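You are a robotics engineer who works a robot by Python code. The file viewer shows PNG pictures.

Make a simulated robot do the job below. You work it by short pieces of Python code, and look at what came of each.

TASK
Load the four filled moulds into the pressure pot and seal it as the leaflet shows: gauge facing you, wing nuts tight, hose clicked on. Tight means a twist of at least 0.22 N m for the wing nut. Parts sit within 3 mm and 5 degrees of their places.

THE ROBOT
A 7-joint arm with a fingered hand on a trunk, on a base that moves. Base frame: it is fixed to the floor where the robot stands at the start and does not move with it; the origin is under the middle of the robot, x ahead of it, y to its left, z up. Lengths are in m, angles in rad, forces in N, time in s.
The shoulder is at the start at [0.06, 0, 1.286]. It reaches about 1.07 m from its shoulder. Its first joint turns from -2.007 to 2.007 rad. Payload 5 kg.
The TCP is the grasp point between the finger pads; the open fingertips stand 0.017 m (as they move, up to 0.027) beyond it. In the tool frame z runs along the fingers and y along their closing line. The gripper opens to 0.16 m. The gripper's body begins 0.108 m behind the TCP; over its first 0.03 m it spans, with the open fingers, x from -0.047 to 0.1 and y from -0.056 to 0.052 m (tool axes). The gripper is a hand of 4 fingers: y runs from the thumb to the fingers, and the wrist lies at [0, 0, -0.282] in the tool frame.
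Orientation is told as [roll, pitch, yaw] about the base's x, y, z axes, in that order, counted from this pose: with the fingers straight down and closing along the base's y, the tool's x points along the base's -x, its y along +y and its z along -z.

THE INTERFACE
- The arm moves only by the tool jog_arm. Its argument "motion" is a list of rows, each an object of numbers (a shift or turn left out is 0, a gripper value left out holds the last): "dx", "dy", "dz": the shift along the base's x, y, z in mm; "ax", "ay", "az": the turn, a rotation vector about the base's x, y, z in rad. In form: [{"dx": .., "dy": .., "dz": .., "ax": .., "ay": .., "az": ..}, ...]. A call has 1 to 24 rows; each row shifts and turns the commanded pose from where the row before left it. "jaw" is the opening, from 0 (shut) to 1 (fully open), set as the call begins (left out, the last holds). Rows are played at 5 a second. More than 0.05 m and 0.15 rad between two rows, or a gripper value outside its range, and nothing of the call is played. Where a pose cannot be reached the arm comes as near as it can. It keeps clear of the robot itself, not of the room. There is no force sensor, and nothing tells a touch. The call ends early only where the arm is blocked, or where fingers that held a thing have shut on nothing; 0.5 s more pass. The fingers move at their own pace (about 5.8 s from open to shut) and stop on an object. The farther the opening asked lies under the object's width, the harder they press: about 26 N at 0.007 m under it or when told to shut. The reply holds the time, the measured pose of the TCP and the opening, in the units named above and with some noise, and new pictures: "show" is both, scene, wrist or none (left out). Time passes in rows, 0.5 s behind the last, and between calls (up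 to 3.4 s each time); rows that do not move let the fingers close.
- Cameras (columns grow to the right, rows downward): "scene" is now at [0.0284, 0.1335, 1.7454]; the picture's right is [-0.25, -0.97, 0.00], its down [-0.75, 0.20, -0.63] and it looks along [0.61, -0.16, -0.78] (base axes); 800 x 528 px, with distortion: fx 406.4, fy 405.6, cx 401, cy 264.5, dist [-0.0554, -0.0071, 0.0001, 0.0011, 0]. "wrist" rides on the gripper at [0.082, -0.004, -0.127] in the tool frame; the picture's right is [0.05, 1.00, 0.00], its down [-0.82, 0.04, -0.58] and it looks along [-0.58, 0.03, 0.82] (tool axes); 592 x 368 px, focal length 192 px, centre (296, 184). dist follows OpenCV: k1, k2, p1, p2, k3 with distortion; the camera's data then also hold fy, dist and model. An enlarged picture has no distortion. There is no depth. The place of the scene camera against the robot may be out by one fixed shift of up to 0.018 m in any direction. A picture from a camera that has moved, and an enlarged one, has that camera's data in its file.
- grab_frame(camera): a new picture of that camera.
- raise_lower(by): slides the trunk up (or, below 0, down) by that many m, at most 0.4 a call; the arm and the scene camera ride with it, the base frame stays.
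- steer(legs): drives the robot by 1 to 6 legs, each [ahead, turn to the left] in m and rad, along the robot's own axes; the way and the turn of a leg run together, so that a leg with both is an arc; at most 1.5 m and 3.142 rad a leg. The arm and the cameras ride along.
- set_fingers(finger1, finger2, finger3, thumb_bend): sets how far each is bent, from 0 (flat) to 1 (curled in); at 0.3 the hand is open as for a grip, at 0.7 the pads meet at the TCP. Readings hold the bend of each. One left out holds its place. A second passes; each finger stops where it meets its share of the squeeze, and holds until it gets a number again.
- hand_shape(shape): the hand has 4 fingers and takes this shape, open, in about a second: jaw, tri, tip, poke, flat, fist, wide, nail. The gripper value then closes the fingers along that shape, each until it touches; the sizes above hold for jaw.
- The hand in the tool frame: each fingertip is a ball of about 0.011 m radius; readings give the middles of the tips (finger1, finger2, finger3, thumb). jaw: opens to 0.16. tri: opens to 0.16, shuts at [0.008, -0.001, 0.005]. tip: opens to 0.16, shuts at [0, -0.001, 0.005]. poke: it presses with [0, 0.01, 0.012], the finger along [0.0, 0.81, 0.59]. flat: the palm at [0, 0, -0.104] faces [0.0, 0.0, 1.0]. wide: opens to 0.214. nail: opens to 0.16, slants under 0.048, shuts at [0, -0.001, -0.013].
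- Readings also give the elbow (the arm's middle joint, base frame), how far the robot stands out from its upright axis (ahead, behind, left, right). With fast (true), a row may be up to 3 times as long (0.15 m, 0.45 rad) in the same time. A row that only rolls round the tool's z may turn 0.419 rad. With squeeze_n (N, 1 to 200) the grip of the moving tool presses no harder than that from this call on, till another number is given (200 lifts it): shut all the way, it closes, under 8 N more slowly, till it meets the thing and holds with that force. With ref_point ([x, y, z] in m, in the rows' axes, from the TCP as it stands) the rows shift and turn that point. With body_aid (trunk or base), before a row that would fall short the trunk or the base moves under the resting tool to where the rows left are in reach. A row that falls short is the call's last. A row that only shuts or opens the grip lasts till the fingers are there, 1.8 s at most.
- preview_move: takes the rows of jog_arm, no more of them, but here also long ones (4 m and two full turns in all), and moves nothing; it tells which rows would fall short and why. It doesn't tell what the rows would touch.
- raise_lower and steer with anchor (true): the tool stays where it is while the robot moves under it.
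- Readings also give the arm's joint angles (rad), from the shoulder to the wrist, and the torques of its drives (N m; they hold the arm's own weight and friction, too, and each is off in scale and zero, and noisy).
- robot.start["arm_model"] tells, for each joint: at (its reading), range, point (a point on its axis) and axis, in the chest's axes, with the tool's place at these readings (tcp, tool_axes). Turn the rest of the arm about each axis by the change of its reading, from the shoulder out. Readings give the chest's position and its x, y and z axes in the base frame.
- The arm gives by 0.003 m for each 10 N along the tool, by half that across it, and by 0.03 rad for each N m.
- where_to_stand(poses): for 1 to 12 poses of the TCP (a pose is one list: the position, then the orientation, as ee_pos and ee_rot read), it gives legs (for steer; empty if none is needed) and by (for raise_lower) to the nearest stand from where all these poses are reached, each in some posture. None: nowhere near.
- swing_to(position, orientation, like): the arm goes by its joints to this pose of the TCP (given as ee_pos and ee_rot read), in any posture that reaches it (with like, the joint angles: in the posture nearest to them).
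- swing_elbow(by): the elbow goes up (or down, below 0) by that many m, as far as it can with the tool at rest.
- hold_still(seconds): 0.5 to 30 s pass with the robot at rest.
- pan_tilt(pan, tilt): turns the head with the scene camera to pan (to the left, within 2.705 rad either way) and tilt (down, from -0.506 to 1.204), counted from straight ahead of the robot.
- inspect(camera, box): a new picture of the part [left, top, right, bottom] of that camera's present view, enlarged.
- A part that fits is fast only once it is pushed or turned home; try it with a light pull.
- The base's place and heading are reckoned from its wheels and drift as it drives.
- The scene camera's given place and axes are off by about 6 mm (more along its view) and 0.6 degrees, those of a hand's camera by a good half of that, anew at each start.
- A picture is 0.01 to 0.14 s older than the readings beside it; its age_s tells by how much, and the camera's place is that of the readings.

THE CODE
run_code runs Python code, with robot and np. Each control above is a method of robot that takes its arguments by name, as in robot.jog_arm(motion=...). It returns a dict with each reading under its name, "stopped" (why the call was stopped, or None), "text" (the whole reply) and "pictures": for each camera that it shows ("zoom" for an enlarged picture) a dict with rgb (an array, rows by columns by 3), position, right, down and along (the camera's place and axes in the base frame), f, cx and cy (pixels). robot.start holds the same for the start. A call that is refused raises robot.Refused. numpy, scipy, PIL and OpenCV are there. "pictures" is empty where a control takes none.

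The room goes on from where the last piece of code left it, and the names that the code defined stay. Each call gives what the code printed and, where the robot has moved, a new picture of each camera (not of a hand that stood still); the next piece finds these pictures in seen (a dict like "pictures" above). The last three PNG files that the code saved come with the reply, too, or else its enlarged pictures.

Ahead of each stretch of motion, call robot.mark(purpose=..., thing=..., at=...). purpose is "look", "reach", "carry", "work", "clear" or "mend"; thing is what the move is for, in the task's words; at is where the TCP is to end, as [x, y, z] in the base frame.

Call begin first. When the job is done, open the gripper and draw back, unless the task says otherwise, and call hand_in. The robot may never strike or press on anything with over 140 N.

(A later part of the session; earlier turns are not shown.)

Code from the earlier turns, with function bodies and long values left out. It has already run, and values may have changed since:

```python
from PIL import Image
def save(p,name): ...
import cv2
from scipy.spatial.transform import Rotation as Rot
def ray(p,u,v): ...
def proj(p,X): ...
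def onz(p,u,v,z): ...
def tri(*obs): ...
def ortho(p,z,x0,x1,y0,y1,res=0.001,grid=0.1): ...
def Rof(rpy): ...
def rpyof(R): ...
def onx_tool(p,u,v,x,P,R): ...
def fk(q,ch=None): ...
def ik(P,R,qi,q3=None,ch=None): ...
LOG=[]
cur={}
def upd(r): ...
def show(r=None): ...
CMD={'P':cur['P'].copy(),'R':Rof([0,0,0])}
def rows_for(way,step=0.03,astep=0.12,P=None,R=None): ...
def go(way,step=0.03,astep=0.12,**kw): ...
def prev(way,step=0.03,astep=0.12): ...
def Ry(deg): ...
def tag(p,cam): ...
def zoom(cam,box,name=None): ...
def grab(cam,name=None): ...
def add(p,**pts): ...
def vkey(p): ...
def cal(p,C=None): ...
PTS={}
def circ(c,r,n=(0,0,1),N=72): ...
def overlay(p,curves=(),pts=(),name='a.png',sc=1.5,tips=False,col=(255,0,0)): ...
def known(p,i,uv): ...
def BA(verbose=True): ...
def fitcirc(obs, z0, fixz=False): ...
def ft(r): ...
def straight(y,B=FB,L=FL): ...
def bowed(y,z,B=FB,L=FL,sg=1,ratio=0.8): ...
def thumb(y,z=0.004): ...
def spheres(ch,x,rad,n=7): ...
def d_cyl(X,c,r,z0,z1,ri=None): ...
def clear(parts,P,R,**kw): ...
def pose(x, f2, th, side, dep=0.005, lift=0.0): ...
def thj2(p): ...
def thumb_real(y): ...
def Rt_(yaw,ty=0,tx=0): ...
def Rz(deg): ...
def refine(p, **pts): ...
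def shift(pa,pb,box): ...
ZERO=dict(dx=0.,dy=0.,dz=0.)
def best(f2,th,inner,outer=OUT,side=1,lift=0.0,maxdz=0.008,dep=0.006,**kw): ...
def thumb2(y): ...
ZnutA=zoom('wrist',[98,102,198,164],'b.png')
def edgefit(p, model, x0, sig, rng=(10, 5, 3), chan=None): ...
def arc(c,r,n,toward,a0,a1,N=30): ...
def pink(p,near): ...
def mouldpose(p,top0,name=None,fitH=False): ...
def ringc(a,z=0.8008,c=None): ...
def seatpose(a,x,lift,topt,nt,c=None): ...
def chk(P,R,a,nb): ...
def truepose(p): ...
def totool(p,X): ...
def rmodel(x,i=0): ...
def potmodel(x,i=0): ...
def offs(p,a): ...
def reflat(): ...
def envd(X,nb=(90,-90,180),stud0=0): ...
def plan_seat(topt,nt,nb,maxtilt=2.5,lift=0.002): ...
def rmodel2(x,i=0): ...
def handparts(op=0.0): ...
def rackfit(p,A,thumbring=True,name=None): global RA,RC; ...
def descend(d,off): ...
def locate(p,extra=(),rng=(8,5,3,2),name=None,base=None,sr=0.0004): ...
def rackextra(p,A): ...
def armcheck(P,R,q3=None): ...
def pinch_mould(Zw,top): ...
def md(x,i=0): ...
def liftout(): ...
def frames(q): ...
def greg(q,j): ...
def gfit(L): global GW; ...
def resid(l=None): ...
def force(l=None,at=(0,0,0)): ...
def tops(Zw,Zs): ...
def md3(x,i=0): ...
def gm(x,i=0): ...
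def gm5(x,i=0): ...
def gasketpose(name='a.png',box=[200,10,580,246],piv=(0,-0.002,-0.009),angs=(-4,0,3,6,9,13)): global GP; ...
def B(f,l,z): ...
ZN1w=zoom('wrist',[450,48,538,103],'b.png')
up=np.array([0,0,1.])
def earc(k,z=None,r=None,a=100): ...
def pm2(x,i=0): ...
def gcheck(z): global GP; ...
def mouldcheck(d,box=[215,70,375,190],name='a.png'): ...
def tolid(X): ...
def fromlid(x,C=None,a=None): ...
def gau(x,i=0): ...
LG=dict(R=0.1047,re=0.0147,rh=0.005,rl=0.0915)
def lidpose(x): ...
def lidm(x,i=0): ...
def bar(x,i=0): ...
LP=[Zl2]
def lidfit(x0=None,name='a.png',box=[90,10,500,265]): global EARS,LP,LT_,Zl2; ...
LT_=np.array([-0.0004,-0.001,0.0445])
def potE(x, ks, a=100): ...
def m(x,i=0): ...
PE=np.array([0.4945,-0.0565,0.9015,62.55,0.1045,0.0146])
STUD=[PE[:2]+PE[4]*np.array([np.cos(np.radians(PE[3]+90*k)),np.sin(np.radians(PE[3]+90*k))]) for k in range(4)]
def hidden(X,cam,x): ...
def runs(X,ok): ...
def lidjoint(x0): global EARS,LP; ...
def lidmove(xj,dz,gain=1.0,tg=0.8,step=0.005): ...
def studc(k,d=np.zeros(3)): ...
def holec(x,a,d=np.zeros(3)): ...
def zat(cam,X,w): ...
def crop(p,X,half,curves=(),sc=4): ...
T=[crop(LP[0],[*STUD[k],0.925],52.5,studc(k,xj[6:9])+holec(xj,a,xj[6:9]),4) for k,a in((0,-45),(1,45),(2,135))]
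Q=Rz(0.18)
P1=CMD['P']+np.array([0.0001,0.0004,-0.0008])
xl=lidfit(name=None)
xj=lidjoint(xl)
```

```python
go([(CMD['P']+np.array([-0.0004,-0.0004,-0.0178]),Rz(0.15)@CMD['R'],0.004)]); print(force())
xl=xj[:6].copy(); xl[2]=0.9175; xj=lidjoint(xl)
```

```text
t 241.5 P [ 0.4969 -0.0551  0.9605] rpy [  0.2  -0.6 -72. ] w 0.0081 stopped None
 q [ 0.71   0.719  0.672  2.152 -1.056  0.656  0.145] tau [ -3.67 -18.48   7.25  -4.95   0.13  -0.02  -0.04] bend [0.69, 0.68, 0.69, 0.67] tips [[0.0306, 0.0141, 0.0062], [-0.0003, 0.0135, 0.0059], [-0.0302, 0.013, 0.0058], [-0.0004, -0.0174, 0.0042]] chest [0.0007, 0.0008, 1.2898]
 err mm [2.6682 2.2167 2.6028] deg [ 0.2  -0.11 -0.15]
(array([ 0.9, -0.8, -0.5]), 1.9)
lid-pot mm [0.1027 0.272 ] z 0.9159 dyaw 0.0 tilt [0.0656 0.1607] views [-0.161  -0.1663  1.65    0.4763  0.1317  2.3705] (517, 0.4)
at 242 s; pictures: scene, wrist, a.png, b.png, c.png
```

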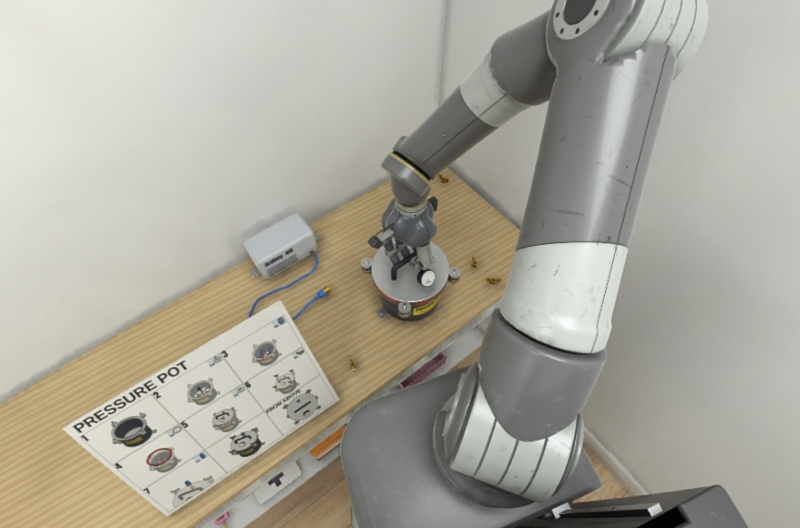

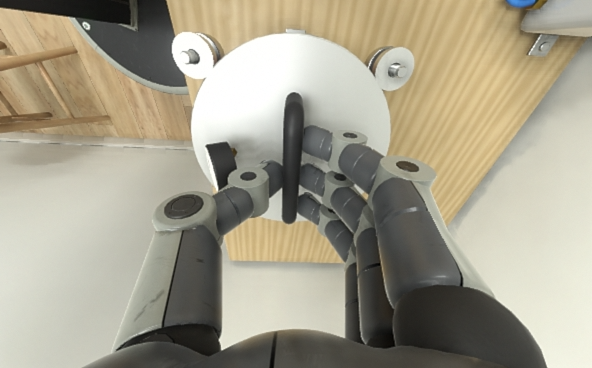

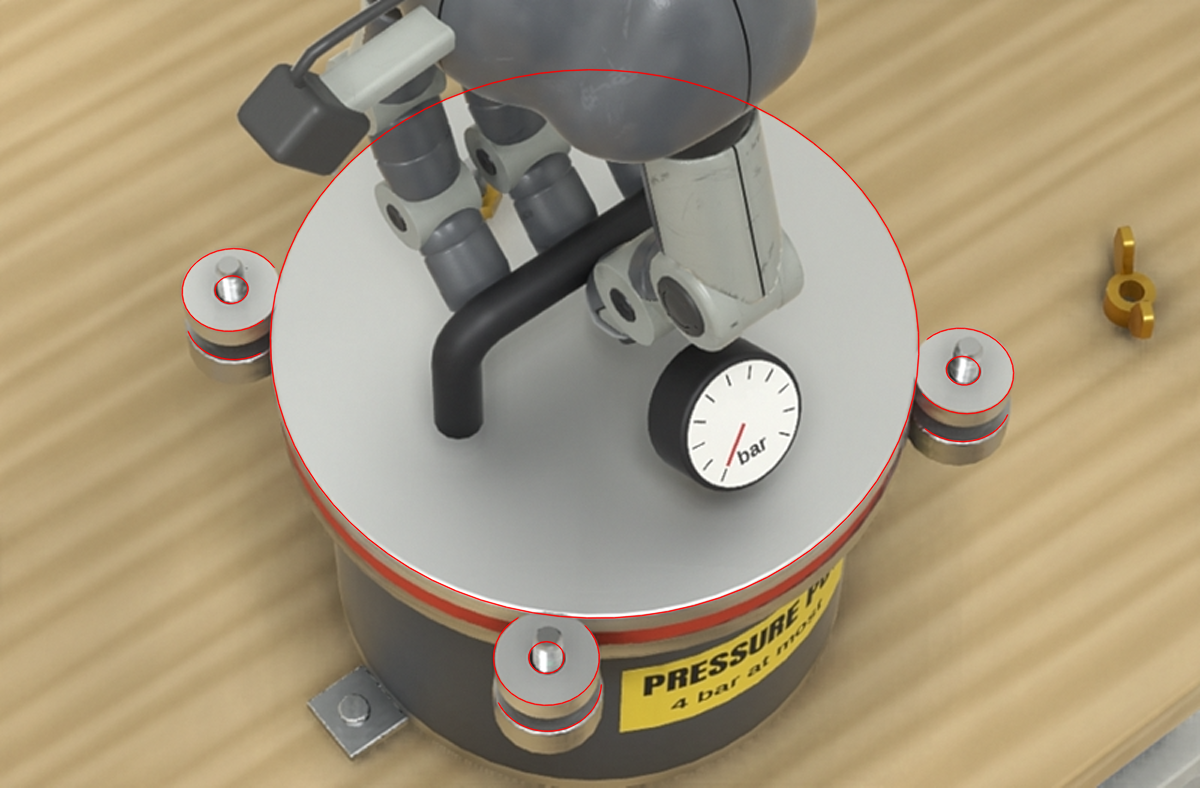

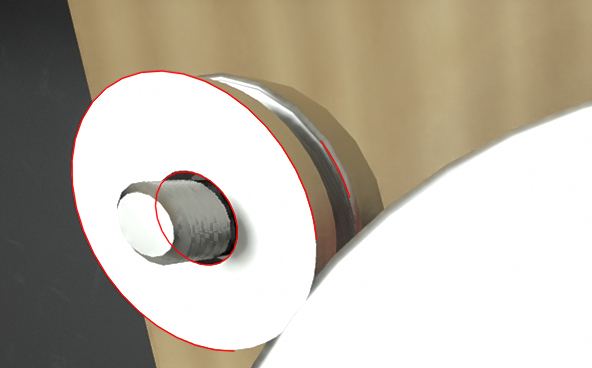

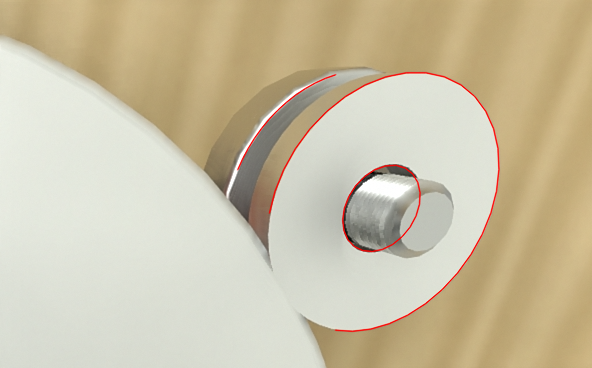

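```python
ZS1=zat('scene',PTS['N1'],80); ZS2=zat('scene',(PTS['N2']+PTS['N3'])/2,80); ZS4=zat('scene',PTS['N4'],80)
Image.fromarray(np.hstack([ZS1['rgb'][100:420,240:560],ZS2['rgb'][40:360,140:460],ZS2['rgb'][200:520,340:660],ZS4['rgb'][100:420,240:560]])).save('a.png')
overlay(ZN1w,[circ(PTS['N1'],0.008),circ(PTS['N1'],0.0044)],name='b.png',sc=2)
overlay(ZnutA,[circ(PTS['N1'],0.008),circ(PTS['N1'],0.0044)],name='c.png',sc=2)
print(cal(ZnutA)['position'],cal(ZN1w)['position'])
```

```text
[0.4562 0.2068 0.9586] [ 0.4173 -0.0816  1.0517]
at 242 s; pictures: a.png, b.png, c.png
```

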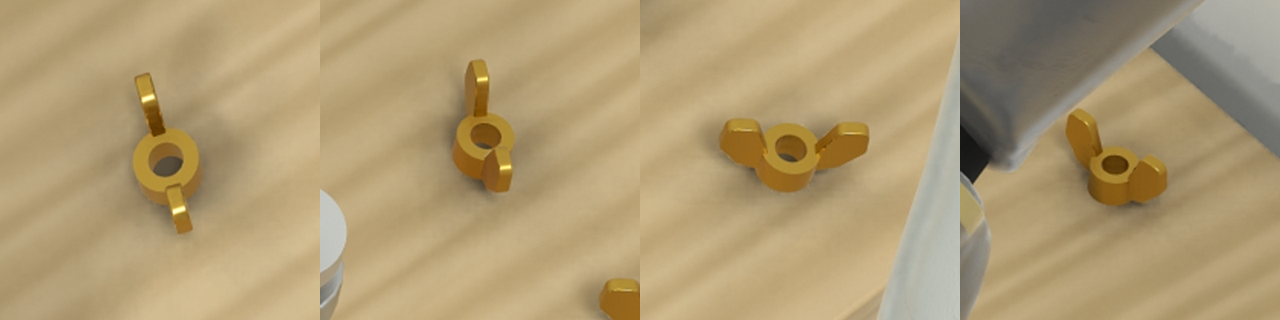

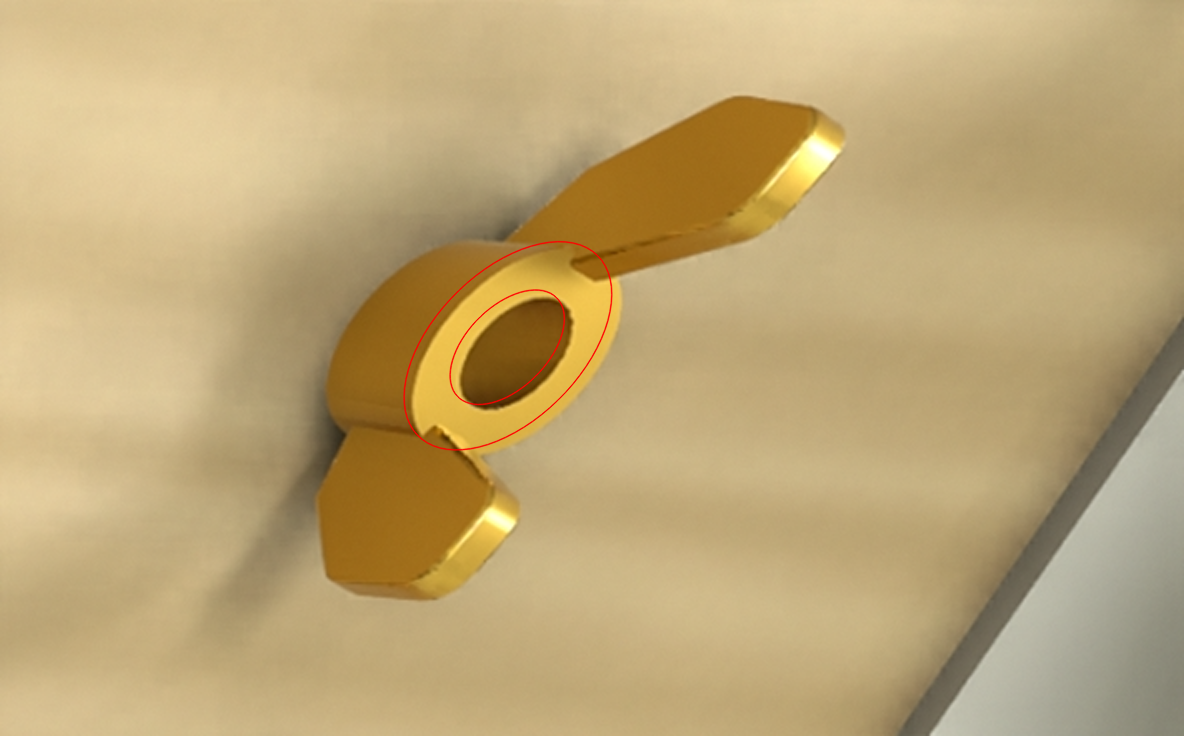

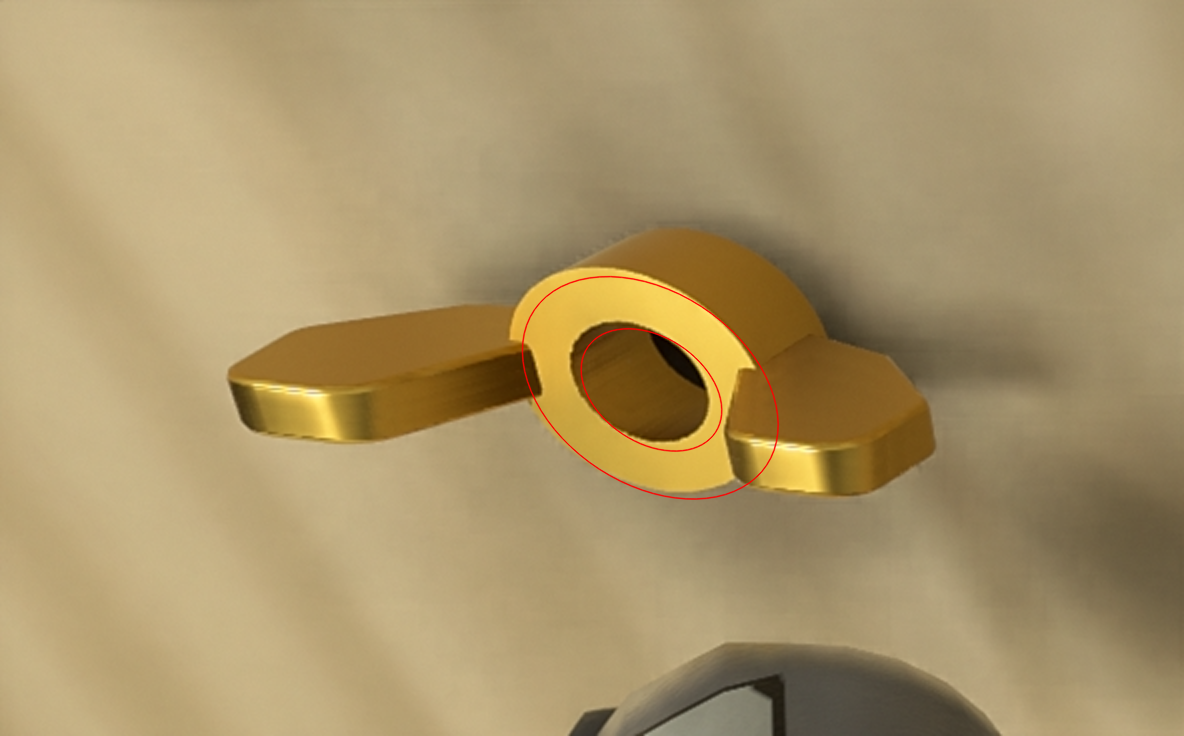

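```python
def hubm(x,i=0): return [circ([x[0],x[1],0.7925],x[2],N=48),circ([x[0],x[1],0.7925],x[3],N=36)]
HC={}
for n,p in (('w',ZN1w),('A',ZnutA),('S',ZS1)):
    x,e=edgefit(p,hubm,[*PTS['N1'][:2],0.008,0.0043],[0.002,0.002,0.0005,0.0005],rng=(8,5,3,2)); print(n,x,e); HC[n]=np.array([*x[:2],0.7925])
# wing direction from the tips (same height)
def wdir(p,a,b,z=0.804):
    A=onz(cal(p),*a,z);B_=onz(cal(p),*b,z); return round(float(np.degrees(np.arctan2(*(A-B_)[[1,0]]))),1),np.linalg.norm(A-B_).round(4),(A+B_)/2
print('N1',wdir(ZS1,(240+144,100+82),(240+183,100+222)),wdir(ZnutA,(245/2,385/2),(862/2,447/2)))
print('N2',wdir(ZS2,(140+479-320,40+65),(140+504-320,40+180)))
print('N3',wdir(ZS2,(340+730-640,200+124),(340+864-640,200+128)))
print('N4',wdir(ZS4,(240+1078-960,100+114),(240+1158-960,100+166)))
def onplane(p,u,v,X0,n):
    o,d=ray(cal(p),u,v); return o+d*((X0-o)@n)/(d@n)
a=np.radians(-1.5)
for a in (np.radians(wdir(ZnutA,(245/2,385/2),(862/2,447/2))[0]),):
    ex=np.array([np.cos(a),np.sin(a),0]); ey=np.cross(up,ex)
    for uv in [(508,240),(585,170),(735,97),(812,107),(815,122),(772,183),(727,217),(573,262),(347,428),(317,498),(328,577),(402,584),(425,570),(482,510),(490,478),(440,427)]:
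        X=onplane(ZN1w,uv[0]/2,uv[1]/2,HC['w']-ey*0.0018,ey)-HC['w']; print(uv,(X@ex*1000).round(1),(X[2]*1000).round(1))
```

```text
w [0.359  0.1409 0.008  0.0043] (79, 0.02)
A [0.3583 0.1403 0.0081 0.0043] (74, 0.22)
S [0.3586 0.1394 0.008  0.0043] (79, 0.19)
N1 (-1.1, np.float64(0.0366), array([0.3565, 0.1392, 0.804 ])) (179.6, np.float64(0.0368), array([0.3595, 0.142 , 0.804 ]))
N2 (-14.9, np.float64(0.038), array([ 0.5187, -0.2554,  0.804 ]))
N3 (68.0, np.float64(0.0359), array([ 0.4538, -0.2796,  0.804 ]))
N4 (26.7, np.float64(0.0331), array([ 0.8417, -0.3004,  0.804 ]))
(508, 240) 9.1 -12.1
(585, 170) 14.9 -10.0
(735, 97) 20.8 -1.3
(812, 107) 20.2 6.4
(815, 122) 19.1 7.8
(772, 183) 14.6 8.5
(727, 217) 12.0 7.1
(573, 262) 7.8 -3.8
(347, 428) -7.1 -13.1
(317, 498) -13.0 -10.2
(328, 577) -19.0 -2.3
(402, 584) -18.3 5.6
(425, 570) -16.9 6.7
(482, 510) -11.6 7.3
(490, 478) -9.1 5.5
(440, 427) -5.9 -3.5
at 242 s; pictures: none, as the robot has not moved
```

```python
zoom('scene',[205,335,345,460],'a.png')
for l in LOG:
    if l.get('shape') in('tip','nail','tri'): print(l['clock'],l['shape'],l['gripper_width'],l['fingertips'][0][1:],l['fingertips'][1][1:],l['fingertips'][3][1:])
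```

```text
4.1 tip 0.1601 [0.1179, -0.0101] [0.0908, 0.0063] [-0.0931, 0.0038]
6.0 tip 0.0659 [0.1244, -0.0148] [0.0388, 0.0059] [-0.0503, 0.0051]
13.2 tip 0.0521 [0.1234, -0.0137] [0.0357, 0.0058] [-0.0393, 0.004]
146.2 nail 0.16 [0.119, -0.0103] [0.0867, 0.0078] [-0.091, 0.005]
150.9 nail 0.0218 [0.1247, -0.0155] [0.0223, -0.0121] [-0.0241, -0.014]
152.5 nail 0.0218 [0.1247, -0.0155] [0.0223, -0.0121] [-0.0241, -0.014]
153.3 nail 0.0218 [0.1247, -0.0155] [0.0223, -0.0121] [-0.0241, -0.014]
154.1 nail 0.0218 [0.1247, -0.0155] [0.0223, -0.0121] [-0.0241, -0.014]
154.6 nail 0.0221 [0.1247, -0.0155] [0.0223, -0.0121] [-0.0241, -0.014]
156.5 nail 0.0052 [0.1175, -0.0084] [0.0121, -0.0129] [-0.0163, -0.0135]
158.3 nail 0.0028 [0.111, -0.0039] [0.0111, -0.0122] [-0.016, -0.0125]
159.8 nail 0.0018 [0.1037, -0.0005] [0.0103, -0.0116] [-0.016, -0.0125]
162.9 nail 0.0222 [0.1243, -0.015] [0.0211, -0.0122] [-0.024, -0.0125]
181.3 nail 0.1594 [0.1166, -0.0083] [0.0839, 0.0087] [-0.0837, 0.0079]
188.5 nail 0.0224 [0.125, -0.0142] [0.0208, -0.0115] [-0.0253, -0.014]
189.9 nail 0.0225 [0.125, -0.0142] [0.0208, -0.0115] [-0.0241, -0.0139]
191.6 nail 0.0046 [0.1163, -0.0067] [0.0111, -0.0123] [-0.0174, -0.0138]
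193.0 nail 0.0042 [0.1091, -0.0014] [0.0111, -0.0123] [-0.0167, -0.0141]
at 242 s; pictures: a.png
```

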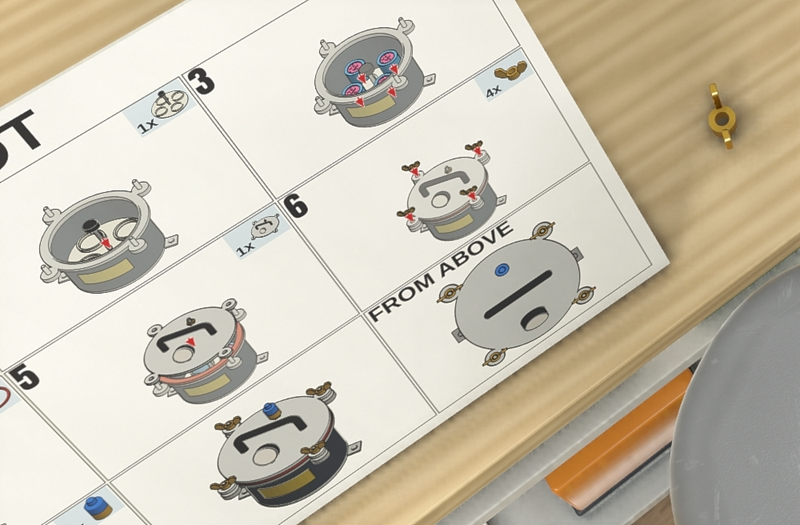

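```python
for l in LOG:
    if l['clock']<145 and l.get('shape') in('jaw',): print(l['clock'],l['shape'],l['gripper_width'],l['fingertips'][0],l['fingertips'][1][1:],l['fingertips'][3])
print()
for l in LOG[::3]:
    if l['clock']<145 and l.get('shape') in('fingers',): print(l['clock'],l['bend'],l['fingertips'][0][1:],l['fingertips'][1][1:],l['fingertips'][2][1:],l['fingertips'][3][1:])
```

```text
0.0 jaw 0.1601 [0.03, 0.0903, 0.0068] [0.0908, 0.0063] [-0.0006, -0.0923, 0.0037]

19.0 [0.41, 0.61, 0.64, 0.3] [0.0618, 0.0174] [0.015, 0.0185] [0.0115, 0.0164] [-0.0962, 0.0032]
21.9 [0.39, 0.61, 0.64, 0.64] [0.0661, 0.0175] [0.015, 0.0185] [0.0149, 0.0172] [-0.0558, 0.0133]
23.4 [0.41, 0.61, 0.7, 0.37] [0.0626, 0.0187] [0.016, 0.0174] [0.0054, 0.0114] [-0.01, 0.0065]
26.7 [0.38, 0.62, 0.75, 0.35] [0.0688, 0.016] [0.0113, 0.018] [-0.0075, 0.0036] [-0.0372, 0.0143]
30.0 [0.36, 0.62, 0.77, 0.32] [0.0728, 0.015] [0.0113, 0.018] [-0.0076, -0.0018] [-0.081, 0.0094]
33.5 [0.45, 0.62, 0.74, 0.3] [0.0522, 0.0187] [0.0113, 0.018] [0.0007, 0.0005] [-0.0671, 0.0144]
36.9 [0.45, 0.59, 0.74, 0.33] [0.0552, 0.0196] [0.0196, 0.0198] [0.0007, 0.0005] [-0.0234, 0.0143]
44.3 [0.45, 0.59, 0.74, 0.33] [0.0532, 0.0188] [0.0196, 0.0198] [0.0007, 0.0005] [-0.0234, 0.0143]
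47.3 [0.53, 0.6, 0.74, 0.31] [0.0389, 0.0189] [0.0172, 0.0192] [0.0007, 0.0005] [-0.0349, 0.0171]
51.2 [0.38, 0.6, 0.74, 0.3] [0.0718, 0.0133] [0.0178, 0.0186] [0.0007, 0.0005] [-0.0946, 0.0043]
55.4 [0.3, 0.6, 0.74, 0.32] [0.0903, 0.0069] [0.0181, 0.0187] [0.0007, 0.0005] [-0.0799, 0.0082]
64.2 [0.3, 0.57, 0.74, 0.68] [0.0903, 0.0069] [0.0245, 0.0201] [0.0007, 0.0005] [-0.0349, 0.0125]
66.5 [0.3, 0.58, 0.74, 0.68] [0.0903, 0.0069] [0.0245, 0.0201] [0.0007, 0.0005] [-0.0357, 0.0125]
77.2 [0.3, 0.58, 0.74, 0.31] [0.0903, 0.0073] [0.0232, 0.0192] [0.0022, -0.0005] [-0.0961, 0.0011]
85.9 [0.3, 0.56, 0.74, 0.7] [0.0903, 0.0073] [0.0276, 0.0195] [0.0022, -0.0005] [-0.0306, 0.0129]
90.8 [0.3, 0.56, 0.74, 0.7] [0.0903, 0.0073] [0.0276, 0.0195] [0.0015, 0.0015] [-0.0314, 0.0142]
99.1 [0.3, 0.57, 0.74, 0.25] [0.0903, 0.0073] [0.0251, 0.0202] [0.0015, 0.0015] [-0.0958, 0.0029]
104.6 [0.3, 0.55, 0.74, 0.7] [0.0903, 0.0073] [0.0276, 0.02] [0.0015, 0.0015] [-0.0305, 0.0126]
113.3 [0.3, 0.55, 0.74, 0.7] [0.0903, 0.0073] [0.0308, 0.0202] [0.0015, 0.0015] [-0.0302, 0.0125]
118.1 [0.3, 0.56, 0.74, 0.64] [0.0903, 0.0073] [0.027, 0.0198] [0.0015, 0.0015] [-0.0552, 0.0138]
121.1 [0.54, 0.61, 0.57, 0.3] [0.0363, 0.0168] [0.0154, 0.0183] [0.0299, 0.0174] [-0.0478, 0.017]
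127.6 [0.3, 0.61, 0.74, 0.31] [0.0914, 0.0053] [0.0154, 0.0183] [0.0016, 0.0001] [-0.0807, 0.0095]
137.3 [0.3, 0.61, 0.74, 0.68] [0.0914, 0.0053] [0.0196, 0.0186] [0.0016, 0.0001] [-0.0396, 0.0136]
140.3 [0.3, 0.61, 0.74, 0.68] [0.0914, 0.0053] [0.019, 0.0179] [0.0016, 0.0001] [-0.0396, 0.0136]
143.1 [0.3, 0.6, 0.74, 0.67] [0.0914, 0.0053] [0.0203, 0.018] [0.0016, 0.0001] [-0.0475, 0.0143]
at 242 s; pictures: none, as the robot has not moved
```

```python
robot.mark(purpose='clear',thing='lid',at=[0.497,-0.056,1.02])
ty=CMD['R'][:,1]; P0=CMD['P'].copy()
go([(P0+ty*0.0008+[0,0,0.0005],None),(P0+ty*0.0016+[0,0,0.001],None),(P0+ty*0.003+[0,0,0.001],None)],jaw=0.024/0.16)
Zl2=zoom('wrist',[90,10,500,265],'a.png')
P_,R_=truepose(Zl2); print('bar in tool',totool(Zl2,np.array([*PE[:2],0.958])))
```

```text
t 243.4 P [ 0.4973 -0.0548  0.9597] rpy [  0.1  -0.6 -72. ] w 0.0236 stopped None
 q [ 0.707  0.723  0.67   2.145 -1.054  0.661  0.141] tau [ -2.34 -19.63   7.22  -4.51   0.    -0.15  -0.15] bend [0.64, 0.64, 0.64, 0.64] tips [[0.0307, 0.0218, 0.0064], [0.0001, 0.0218, 0.007], [-0.0297, 0.0222, 0.0058], [0.0002, -0.0249, 0.0045]] chest [0.0007, 0.001, 1.2898]
 err mm [0.2181 1.5803 0.7996] deg [ 0.17 -0.   -0.15]
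bar in tool [-0.0005 -0.0032  0.0009]
at 243 s; pictures: scene, wrist, a.png
```

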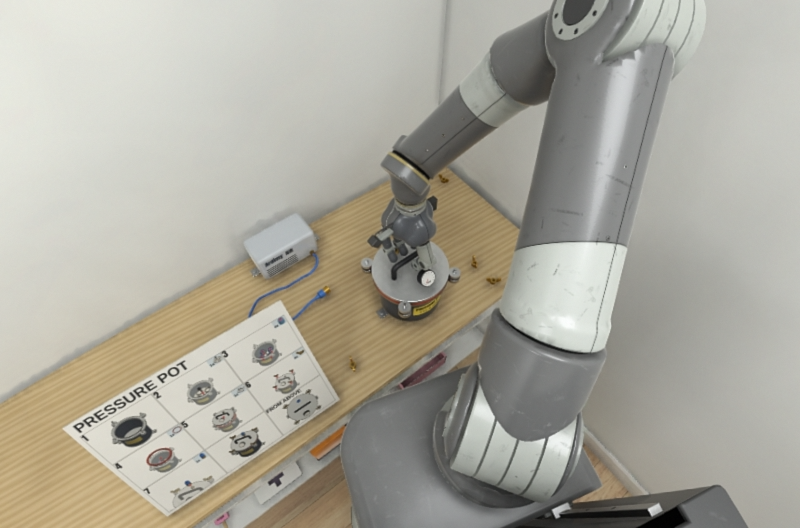

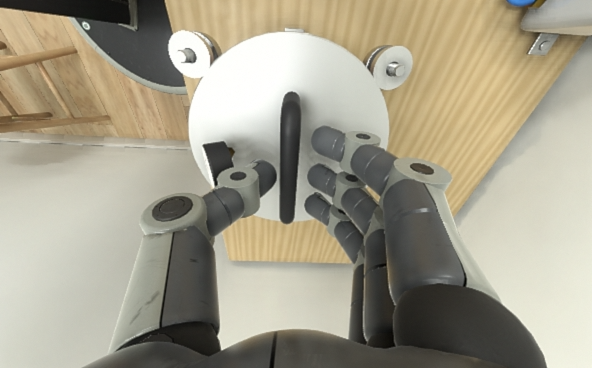

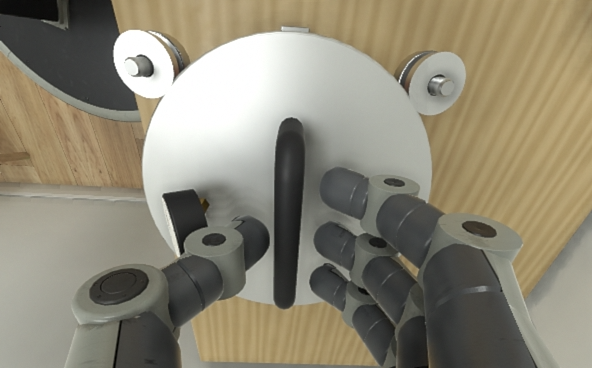

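```python
go([(CMD['P']+[0,0,0.024],None,0.012),(CMD['P']+[0.004,-0.02,0.06],Ry(-75))])
robot.mark(purpose='reach',thing='wing nut',at=[0.5218,-0.2567,0.797])
ft(robot.hand_shape(shape='tip'))
N=PTS['N2']
go([(np.array([0.513,-0.19,1.015]),Ry(-135),0.03,0.12),(np.array([N[0],N[1],0.96]),Ry(-185),0.03,0.12),(np.array([N[0],N[1],0.826]),Ry(-195),0.02)],jaw=0.027/0.16)
Zn=zoom('wrist',[230,110,360,191],'a.png'); Zs=zat('scene',N,80); save(Zs,'b.png')
```

```text
t 245.3 P [ 0.5002 -0.0775  1.0173] rpy [  0.2   0.  -75.1] w 0.0236 stopped None
 q [ 0.846  0.613  0.782  2.136 -0.911  0.775 -0.035] tau [ -2.66 -17.04   7.12  -5.98  -0.06  -0.29  -0.1 ] bend [0.64, 0.64, 0.64, 0.64] tips [[0.0307, 0.0218, 0.0064], [0.0001, 0.0218, 0.007], [-0.0297, 0.0222, 0.0058], [0.0002, -0.0249, 0.0045]] chest [0.0007, 0.0009, 1.2898]
 err mm [-0.8819 -1.1197 -1.6004] deg [ 0.06 -0.22 -0.11]
246.2 tip 0.1594 [0.11, 0.31, 0.1, 0.32] [[0.0292, 0.1145, -0.0067], [0.0006, 0.0894, 0.0069], [-0.0299, 0.1147, -0.0069], [-0.0002, -0.0885, 0.0048]] None
t 251.6 P [ 0.5215 -0.2555  0.8249] rpy [  0.2  -0.1 164.8] w 0.0276 stopped None
 q [ 0.661  1.028  0.194  1.759 -0.567  0.463  1.576] tau [ -3.14 -26.04   3.17  -5.24  -0.04  -0.18  -0.1 ] bend [0.02, 0.63, 0.02, 0.63] tips [[0.0295, 0.1215, -0.0129], [-0.0002, 0.0238, 0.0054], [-0.0298, 0.1249, -0.0144], [-0.0001, -0.0258, 0.0047]] chest [-0.0002, -0.0003, 1.2885]
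 err mm [-0.257   1.1506 -1.1   ] deg [-0.19  0.17 -0.22]
at 252 s; pictures: scene, wrist, a.png, b.png
```

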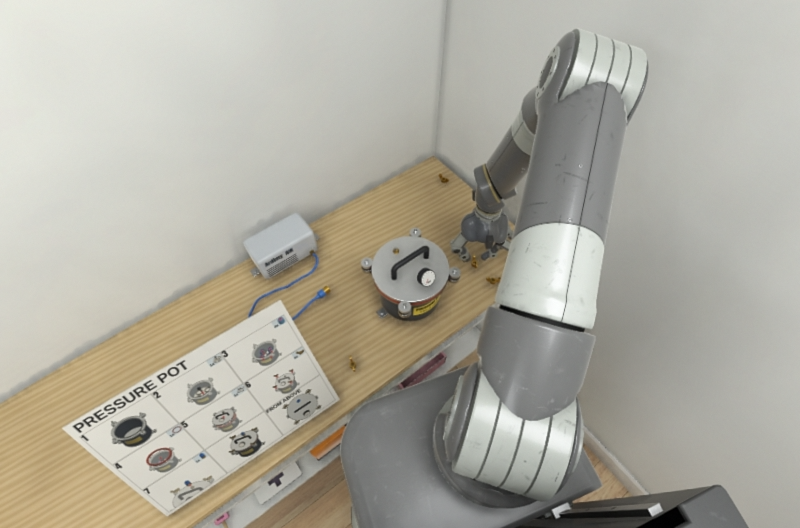

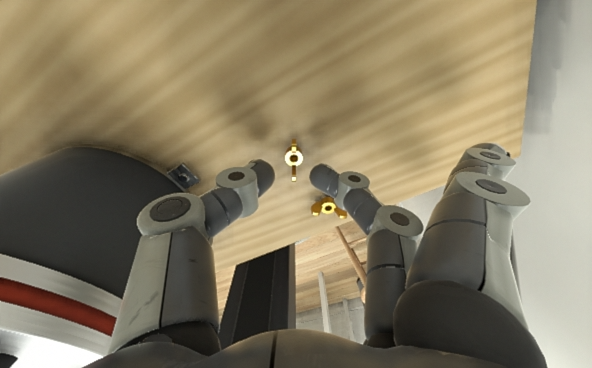

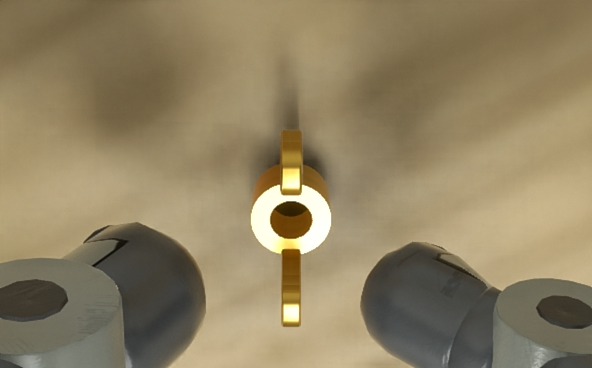

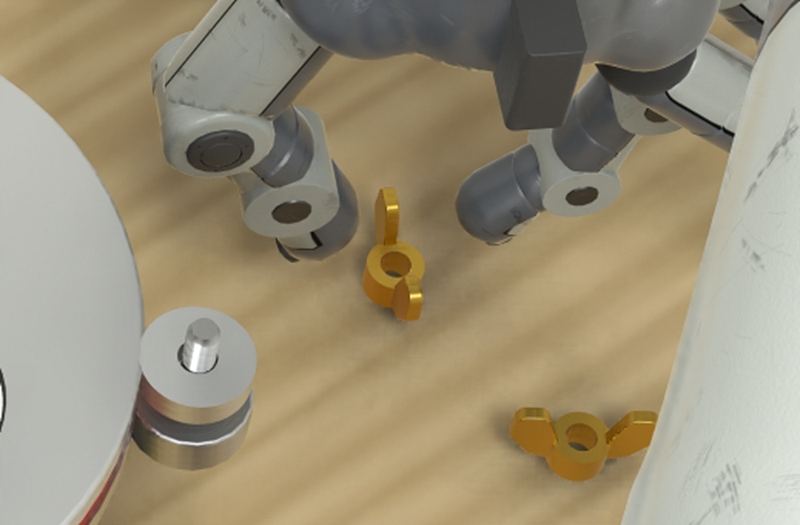

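```python
from scipy.spatial import ConvexHull
from matplotlib.path import Path as MPath
```

```text
Traceback (most recent call last):
  File "code149", line 2, in <module>
    from matplotlib.path import Path as MPath
ModuleNotFoundError: No module named 'matplotlib'
at 252 s; pictures: none, as the robot has not moved
```

```python
from scipy.spatial import ConvexHull
WPROF=np.array([(7.8,-8.7),(14,-6.2),(20,2.1),(19.3,9.9),(18,11.2),(13,11.8),(10.5,10.2),(6.9,0.2)])*1e-3; WT=0.00185
WV=[np.array([[s*x,y,z] for x,z in WPROF for y in(WT,-WT)]) for s in(1,-1)]
def inpoly(uv,poly,m=0): return np.array([cv2.pointPolygonTest(poly.astype(np.float32),(float(u),float(v)),True)>-m for u,v in uv])
def nutcurves(p,x,fing=True):
    c,Q=lidpose(x); q=cal(p); o=(q['position']-c)@Q; pr=lambda X:proj(q,c+X@Q.T)
    top=circ([0,0,0],0.008,N=60); hole=circ([0,0,0],0.0043,N=40); bot=circ([0,0,-0.0104],0.008,N=60)
    H=[ConvexHull(pr(w)).vertices for w in WV]; polys=[pr(w[h]) for w,h in zip(WV,H)]; hb=pr(np.vstack([top,bot])); hb=hb[ConvexHull(hb).vertices]
    P_,R_=cur['P'],cur['R']; tips=[(P_+R_@np.array(cur['fingertips'][j]),r) for j,r in((1,0.0105),(3,0.012))]
    def free(X):
        ok=np.ones(len(X),bool)
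        if fing:
            Y=c+X@Q.T; d=q['position']-Y; d/=np.linalg.norm(d,axis=1)[:,None]
            for t,r in tips:
                s=np.maximum(((t-Y)*d).sum(1),0); ok&=np.linalg.norm(Y+d*s[:,None]-t,axis=1)>r+0.0005
        return ok
    L=[]
    for X in (top,hole): uv=pr(X); L+=runs(X,~inpoly(uv,polys[0],2)&~inpoly(uv,polys[1],2)&free(X))
    uv=pr(bot); L+=runs(bot,((bot[:,:2]@o[:2])>0)&~inpoly(uv,polys[0],2)&~inpoly(uv,polys[1],2)&free(bot))
    for w,h in zip(WV,H):
        V=w[h]
        for a,b in zip(V,np.roll(V,-1,0)):
            X=np.linspace(a,b,max(5,int(np.linalg.norm(a-b)/0.001)))[1:-1]; L+=runs(X,~inpoly(pr(X),hb,2)&free(X))
    return L
def nutfit(ps,x0,sig=(0.002,0.002,0.002,5,0.05,0.05),name='a.png',rngs=((10,6),(4,2))):
    x=np.array(x0,float)
    for rg in rngs:
        C=[nutcurves(p,x) for p in ps]
        def m(x,i=0):
            c,Q=lidpose(x); return [c+X@Q.T for X in C[i]]
        x,e=edgefit(ps,m,x,sig,rng=rg)
    if name: overlay(ps[0],m(x),name=name,sc=2)
    s='nut '+str(x[:4])+' tilt '+str(np.degrees(x[4:]).round(1))+str(e)
    if ps[0]['cam']=='wrist':
        P_,R_=truepose(ps[0]); c,Q=lidpose(x); rel=np.degrees(Rot.from_matrix((R_@np.diag([-1,1,-1])).T@Q).as_euler('zxy'))
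        s+=' tool mm '+str((totool(ps[0],c)*1000).round(1))+' rel z,x,y '+str(rel.round(1))
    print(s); return x
X=onz(cal(Zn),291,218,0.7928); print(X)
xn=nutfit([Zn],[*X,165,0,0],(0.002,0.002,0.0005,5,0.001,0.001))
xs=nutfit([Zs],[*N[:2],0.7928,165,0,0],(0.002,0.002,0.0001,5,0.001,0.001),'b.png')
```

```text
[ 0.5223 -0.2582  0.7928]
nut [  0.5217  -0.258    0.7925 167.0455] tilt [0. 0.](159, 0.46) tool mm [ 0.9  1.2 31.9] rel z,x,y [ 2.3 -0.2  0. ]
nut [  0.5209  -0.2563   0.7928 167.1203] tilt [-0.  0.](141, 0.27)
at 252 s; pictures: a.png, b.png
```

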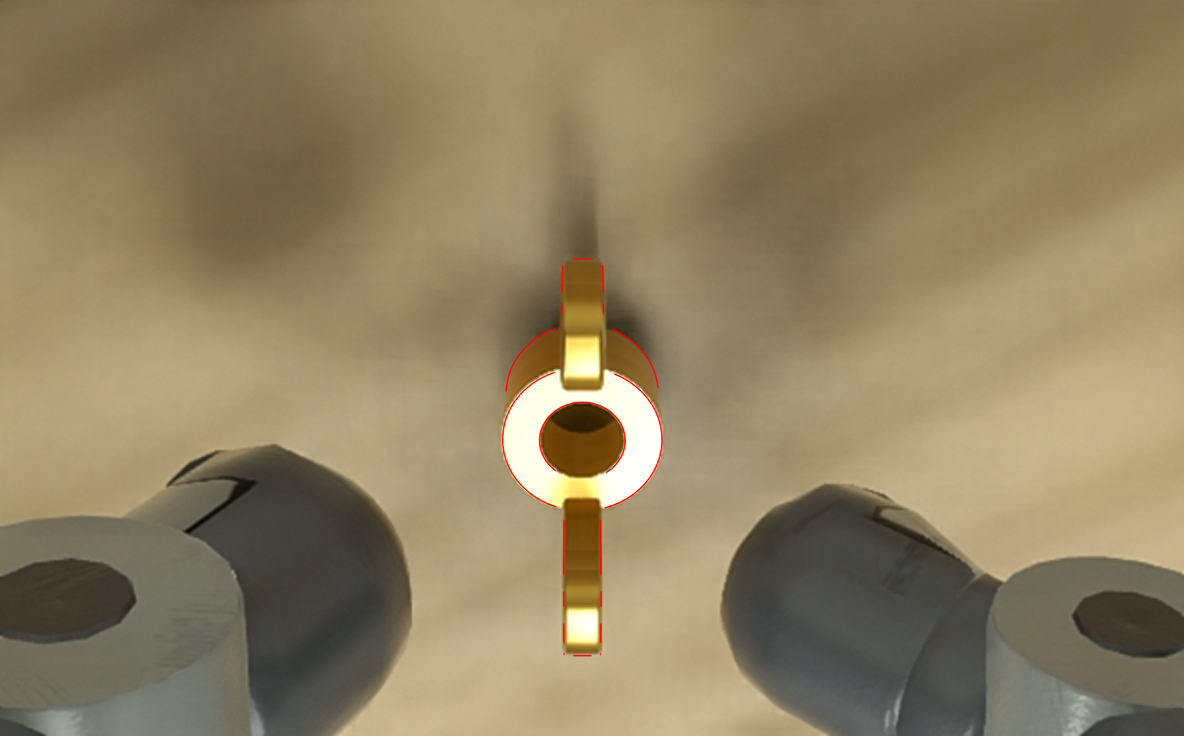

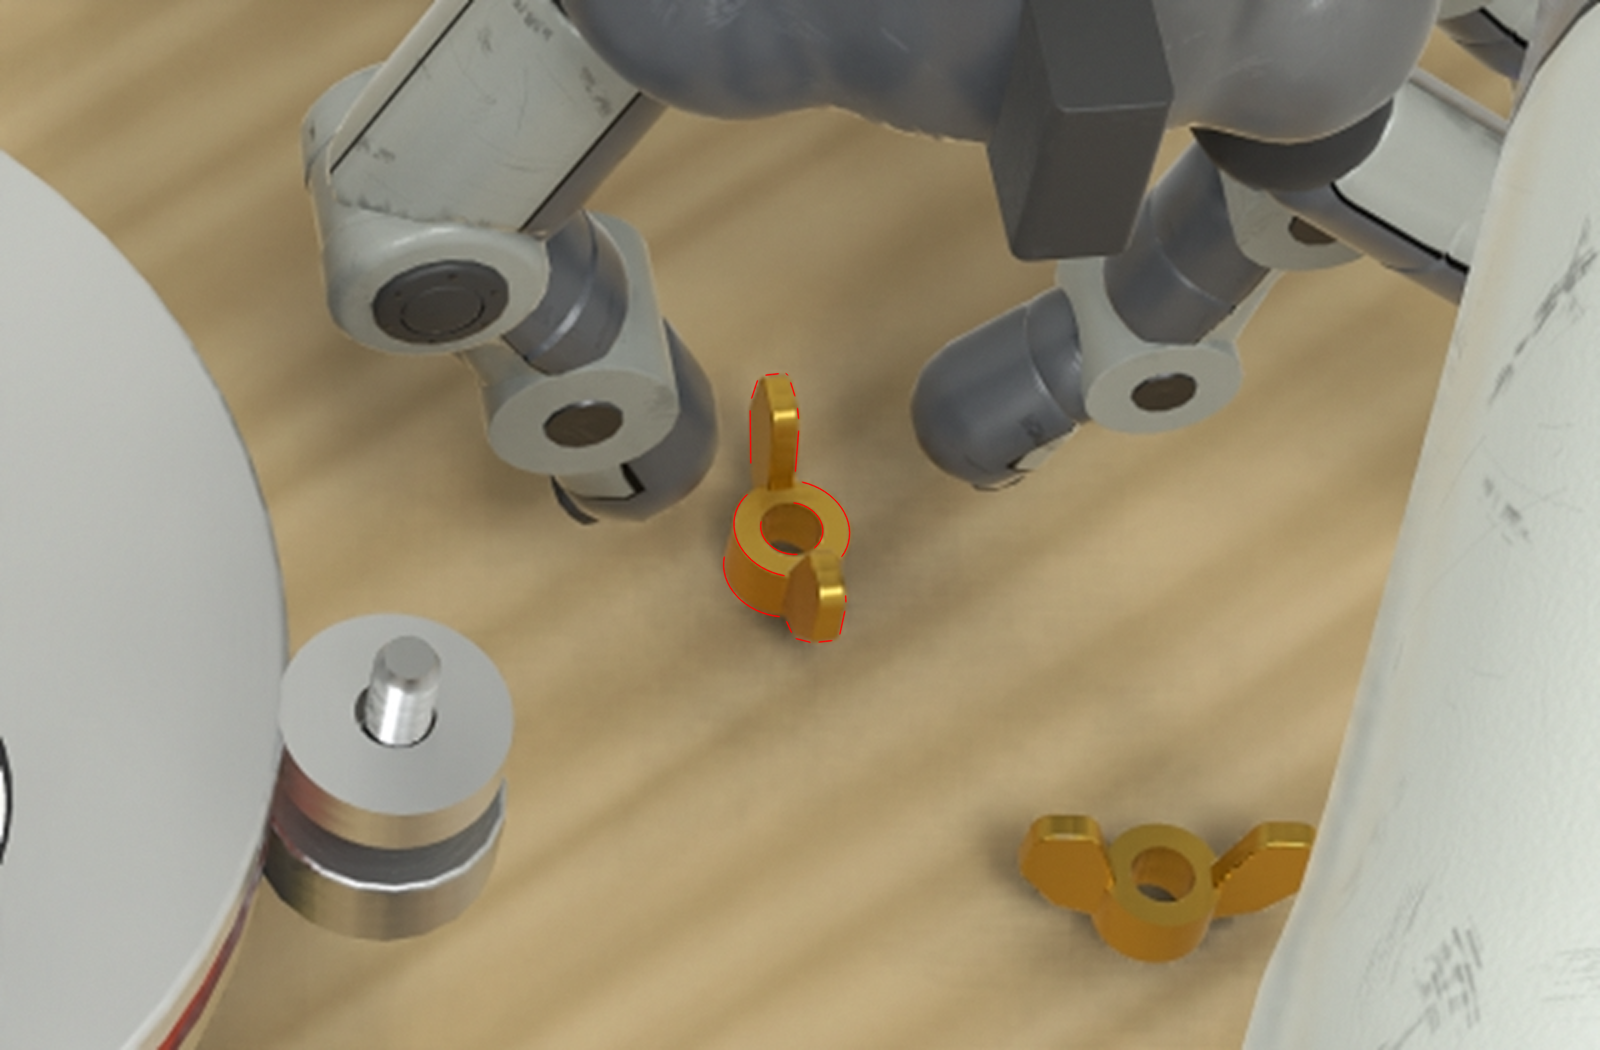

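```python
NB=[235,135,351,207]
def tonut(x,p,want,dyaw=0,step=0.009):
    P_,R_=truepose(p); d=R_@(totool(p,x[:3])-np.array(want)); Q=Rz(dyaw)
    go([(CMD['P']+d*[1,1,0.4],Q@CMD['R'],step*1.5),(CMD['P']+d,None,step)]); print(force())
tonut(xn,Zn,[0,-0.0005,0.0046],2.3)
Zn=zoom('wrist',NB); xn=nutfit([Zn],xn,(0.002,0.002,0.001,5,0.001,0.001))
```

```text
t 252.6 P [ 0.5222 -0.2566  0.7979] rpy [  0.3   0.  167.1] w 0.0275 stopped None
 q [ 0.656  1.086  0.183  1.724 -0.574  0.433  1.553] tau [ -2.49 -24.54   2.92  -4.46  -0.06  -0.16  -0.12] bend [0.02, 0.63, 0.02, 0.63] tips [[0.0295, 0.1215, -0.0129], [-0.0002, 0.0238, 0.0054], [-0.0298, 0.1249, -0.0144], [-0.0001, -0.0258, 0.0047]] chest [-0.0003, -0.0003, 1.2883]
 err mm [ 0.0564  2.0494 -0.7869] deg [-0.28  0.06 -0.23]
(array([0. , 0.3, 2.8]), 1.0)
nut [  0.5215  -0.2575   0.7924 167.3415] tilt [0. 0.](146, 0.48) tool mm [1.  0.2 6. ] rel z,x,y [ 0.2 -0.2 -0. ]
at 253 s; pictures: scene, wrist, a.png
```

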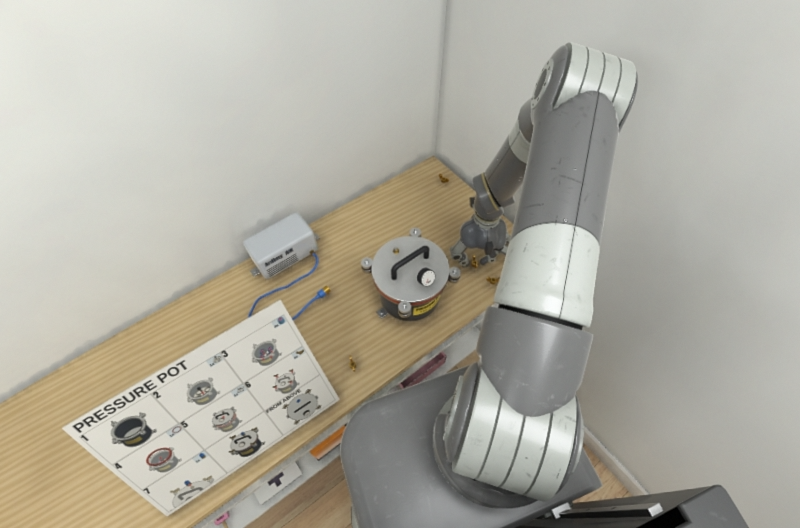

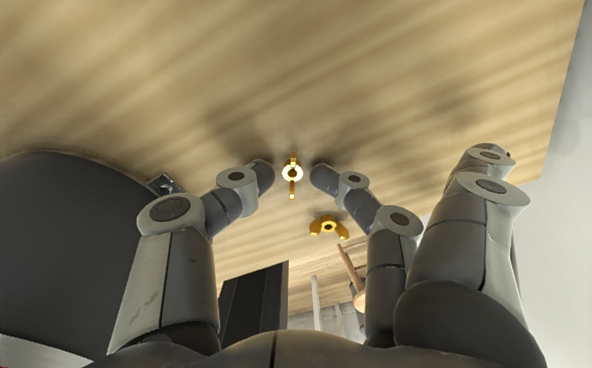

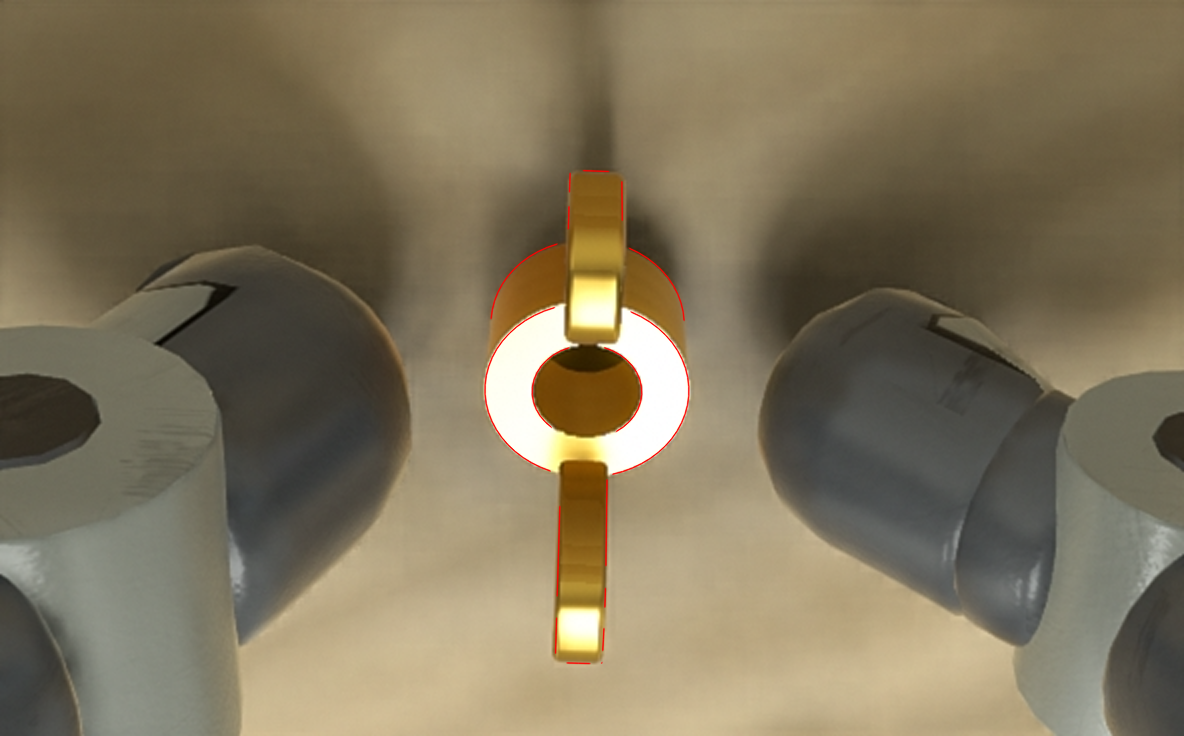

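```python
go([(CMD['P']+CMD['R']@np.array([0.0016,0.0005,0.0012]),None)],jaw=0.008/0.16,squeeze_n=8)
ft(robot.jog_arm(motion=[ZERO]*2)); print(force())
Zn=zoom('wrist',NB); xn=nutfit([Zn],xn,name='b.png')
robot.mark(purpose='carry',thing='wing nut',at=[float(STUD[3][0]),float(STUD[3][1]),0.945])
NT=totool(Zn,xn[:3]); NY=0.
def held(name='a.png',rel=None):
    global Zn,NT,NY
    Zn=zoom('wrist',NB); P_,R_=truepose(Zn); yaw=np.degrees(np.arctan2(-R_[0,1],R_[1,1]))
    x=nutfit([Zn],[*(P_+R_@NT),yaw+NY,0,0],(0.002,0.002,0.002,8,0.1,0.1),name=name,rngs=((14,8),(6,4),(3,2))); NT=totool(Zn,x[:3]); NY=x[3]-yaw; return x
go([(CMD['P']+[0,0,0.024],None,0.008)]); xn=held()
```

```text
t 253.2 P [ 0.5234 -0.2562  0.7986] rpy [ -0.1   0.  167.1] w 0.0161 stopped None
 q [ 0.661  1.087  0.188  1.721 -0.574  0.438  1.546] tau [ -1.22 -23.51   1.78  -4.94  -0.36  -0.2   -0.13] bend [0.03, 0.66, 0.02, 0.66] tips [[0.0301, 0.1205, -0.0115], [0.0004, 0.0177, 0.0052], [-0.0298, 0.1249, -0.0144], [-0.0003, -0.0211, 0.0044]] chest [-0.0004, 0.0001, 1.2883]
 err mm [-0.1945  3.2889  1.1131] deg [ 0.11 -0.03 -0.23]
254.2 tip 0.0115 [0.14, 0.68, 0.16, 0.67] [[0.0299, 0.1113, -0.0034], [0.0005, 0.0153, 0.0058], [-0.0294, 0.1081, -0.0027], [-0.0008, -0.0185, 0.0041]] None
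(array([0.1, 2.1, 5.3]), 0.9)
nut [  0.5217  -0.2561   0.7908 166.8994] tilt [0.2 0.3](119, 0.45) tool mm [-0.7 -1.   6.9] rel z,x,y [-0.2 -0.1 -0.4]
STOPPED clock: 255.3
ee_pos: [0.5221, -0.2582, 0.8206]
ee_rot: [0.005, -0.002, 2.916]
gripper_width: 0.008
shape: tip
bend: [0.02, 0.69, 0.03, 0.68]
fingertips: [[0.0298, 0.1232, -0.0138], [0.0006, 0.0145, 0.0055], [-0.0302, 0.1241, -0.0136], [0.0005, -0.0163, 0.0043]]
joint angles: [0.663, 1.037, 0.192, 1.751, -0.565, 0.461, 1.532]
joint torques: [-3.14, -25.7, 3.74, -5.21, -0.12, 0.0, -0.15]
elbow: [0.3435, -0.2092, 1.4513]
joints allow a turn about the tool's z of: [2.967, -4.887]
trunk travel left (down, up): [-0.896, 0.094]
robot x, y, heading: [0.0011, 0.0026, -0.001]
stands out: [0.63, 0.302, 0.345, 0.402]
chest position: [-0.0, -0.0004, 1.2882]
chest axes: [[1.0, 0.0, -0.0002], [0.0, 1.0, 0.0001], [0.0002, -0.0001, 1.0]]
head pan, tilt: [-0.353, 1.0]
stopped in row 3: the held thing left the tool; the commanded pose is now the measured one
Traceback (most recent call last):
  File "code152", line 10, in <module>
    go([(CMD['P']+[0,0,0.024],None,0.008)]); xn=held()
    ~~^^^^^^^^^^^^^^^^^^^^^^^^^^^^^^^^^^^^^
  File "code12", line 18, in go
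    print('STOPPED',r['text']); CMD['P']=cur['P'].copy(); CMD['R']=cur['R'].copy(); raise RuntimeError('stopped')
                                                                                    ^^^^^^^^^^^^^^^^^^^^^^^^^^^^^
RuntimeError: stopped
at 255 s; pictures: scene, wrist, b.png
```

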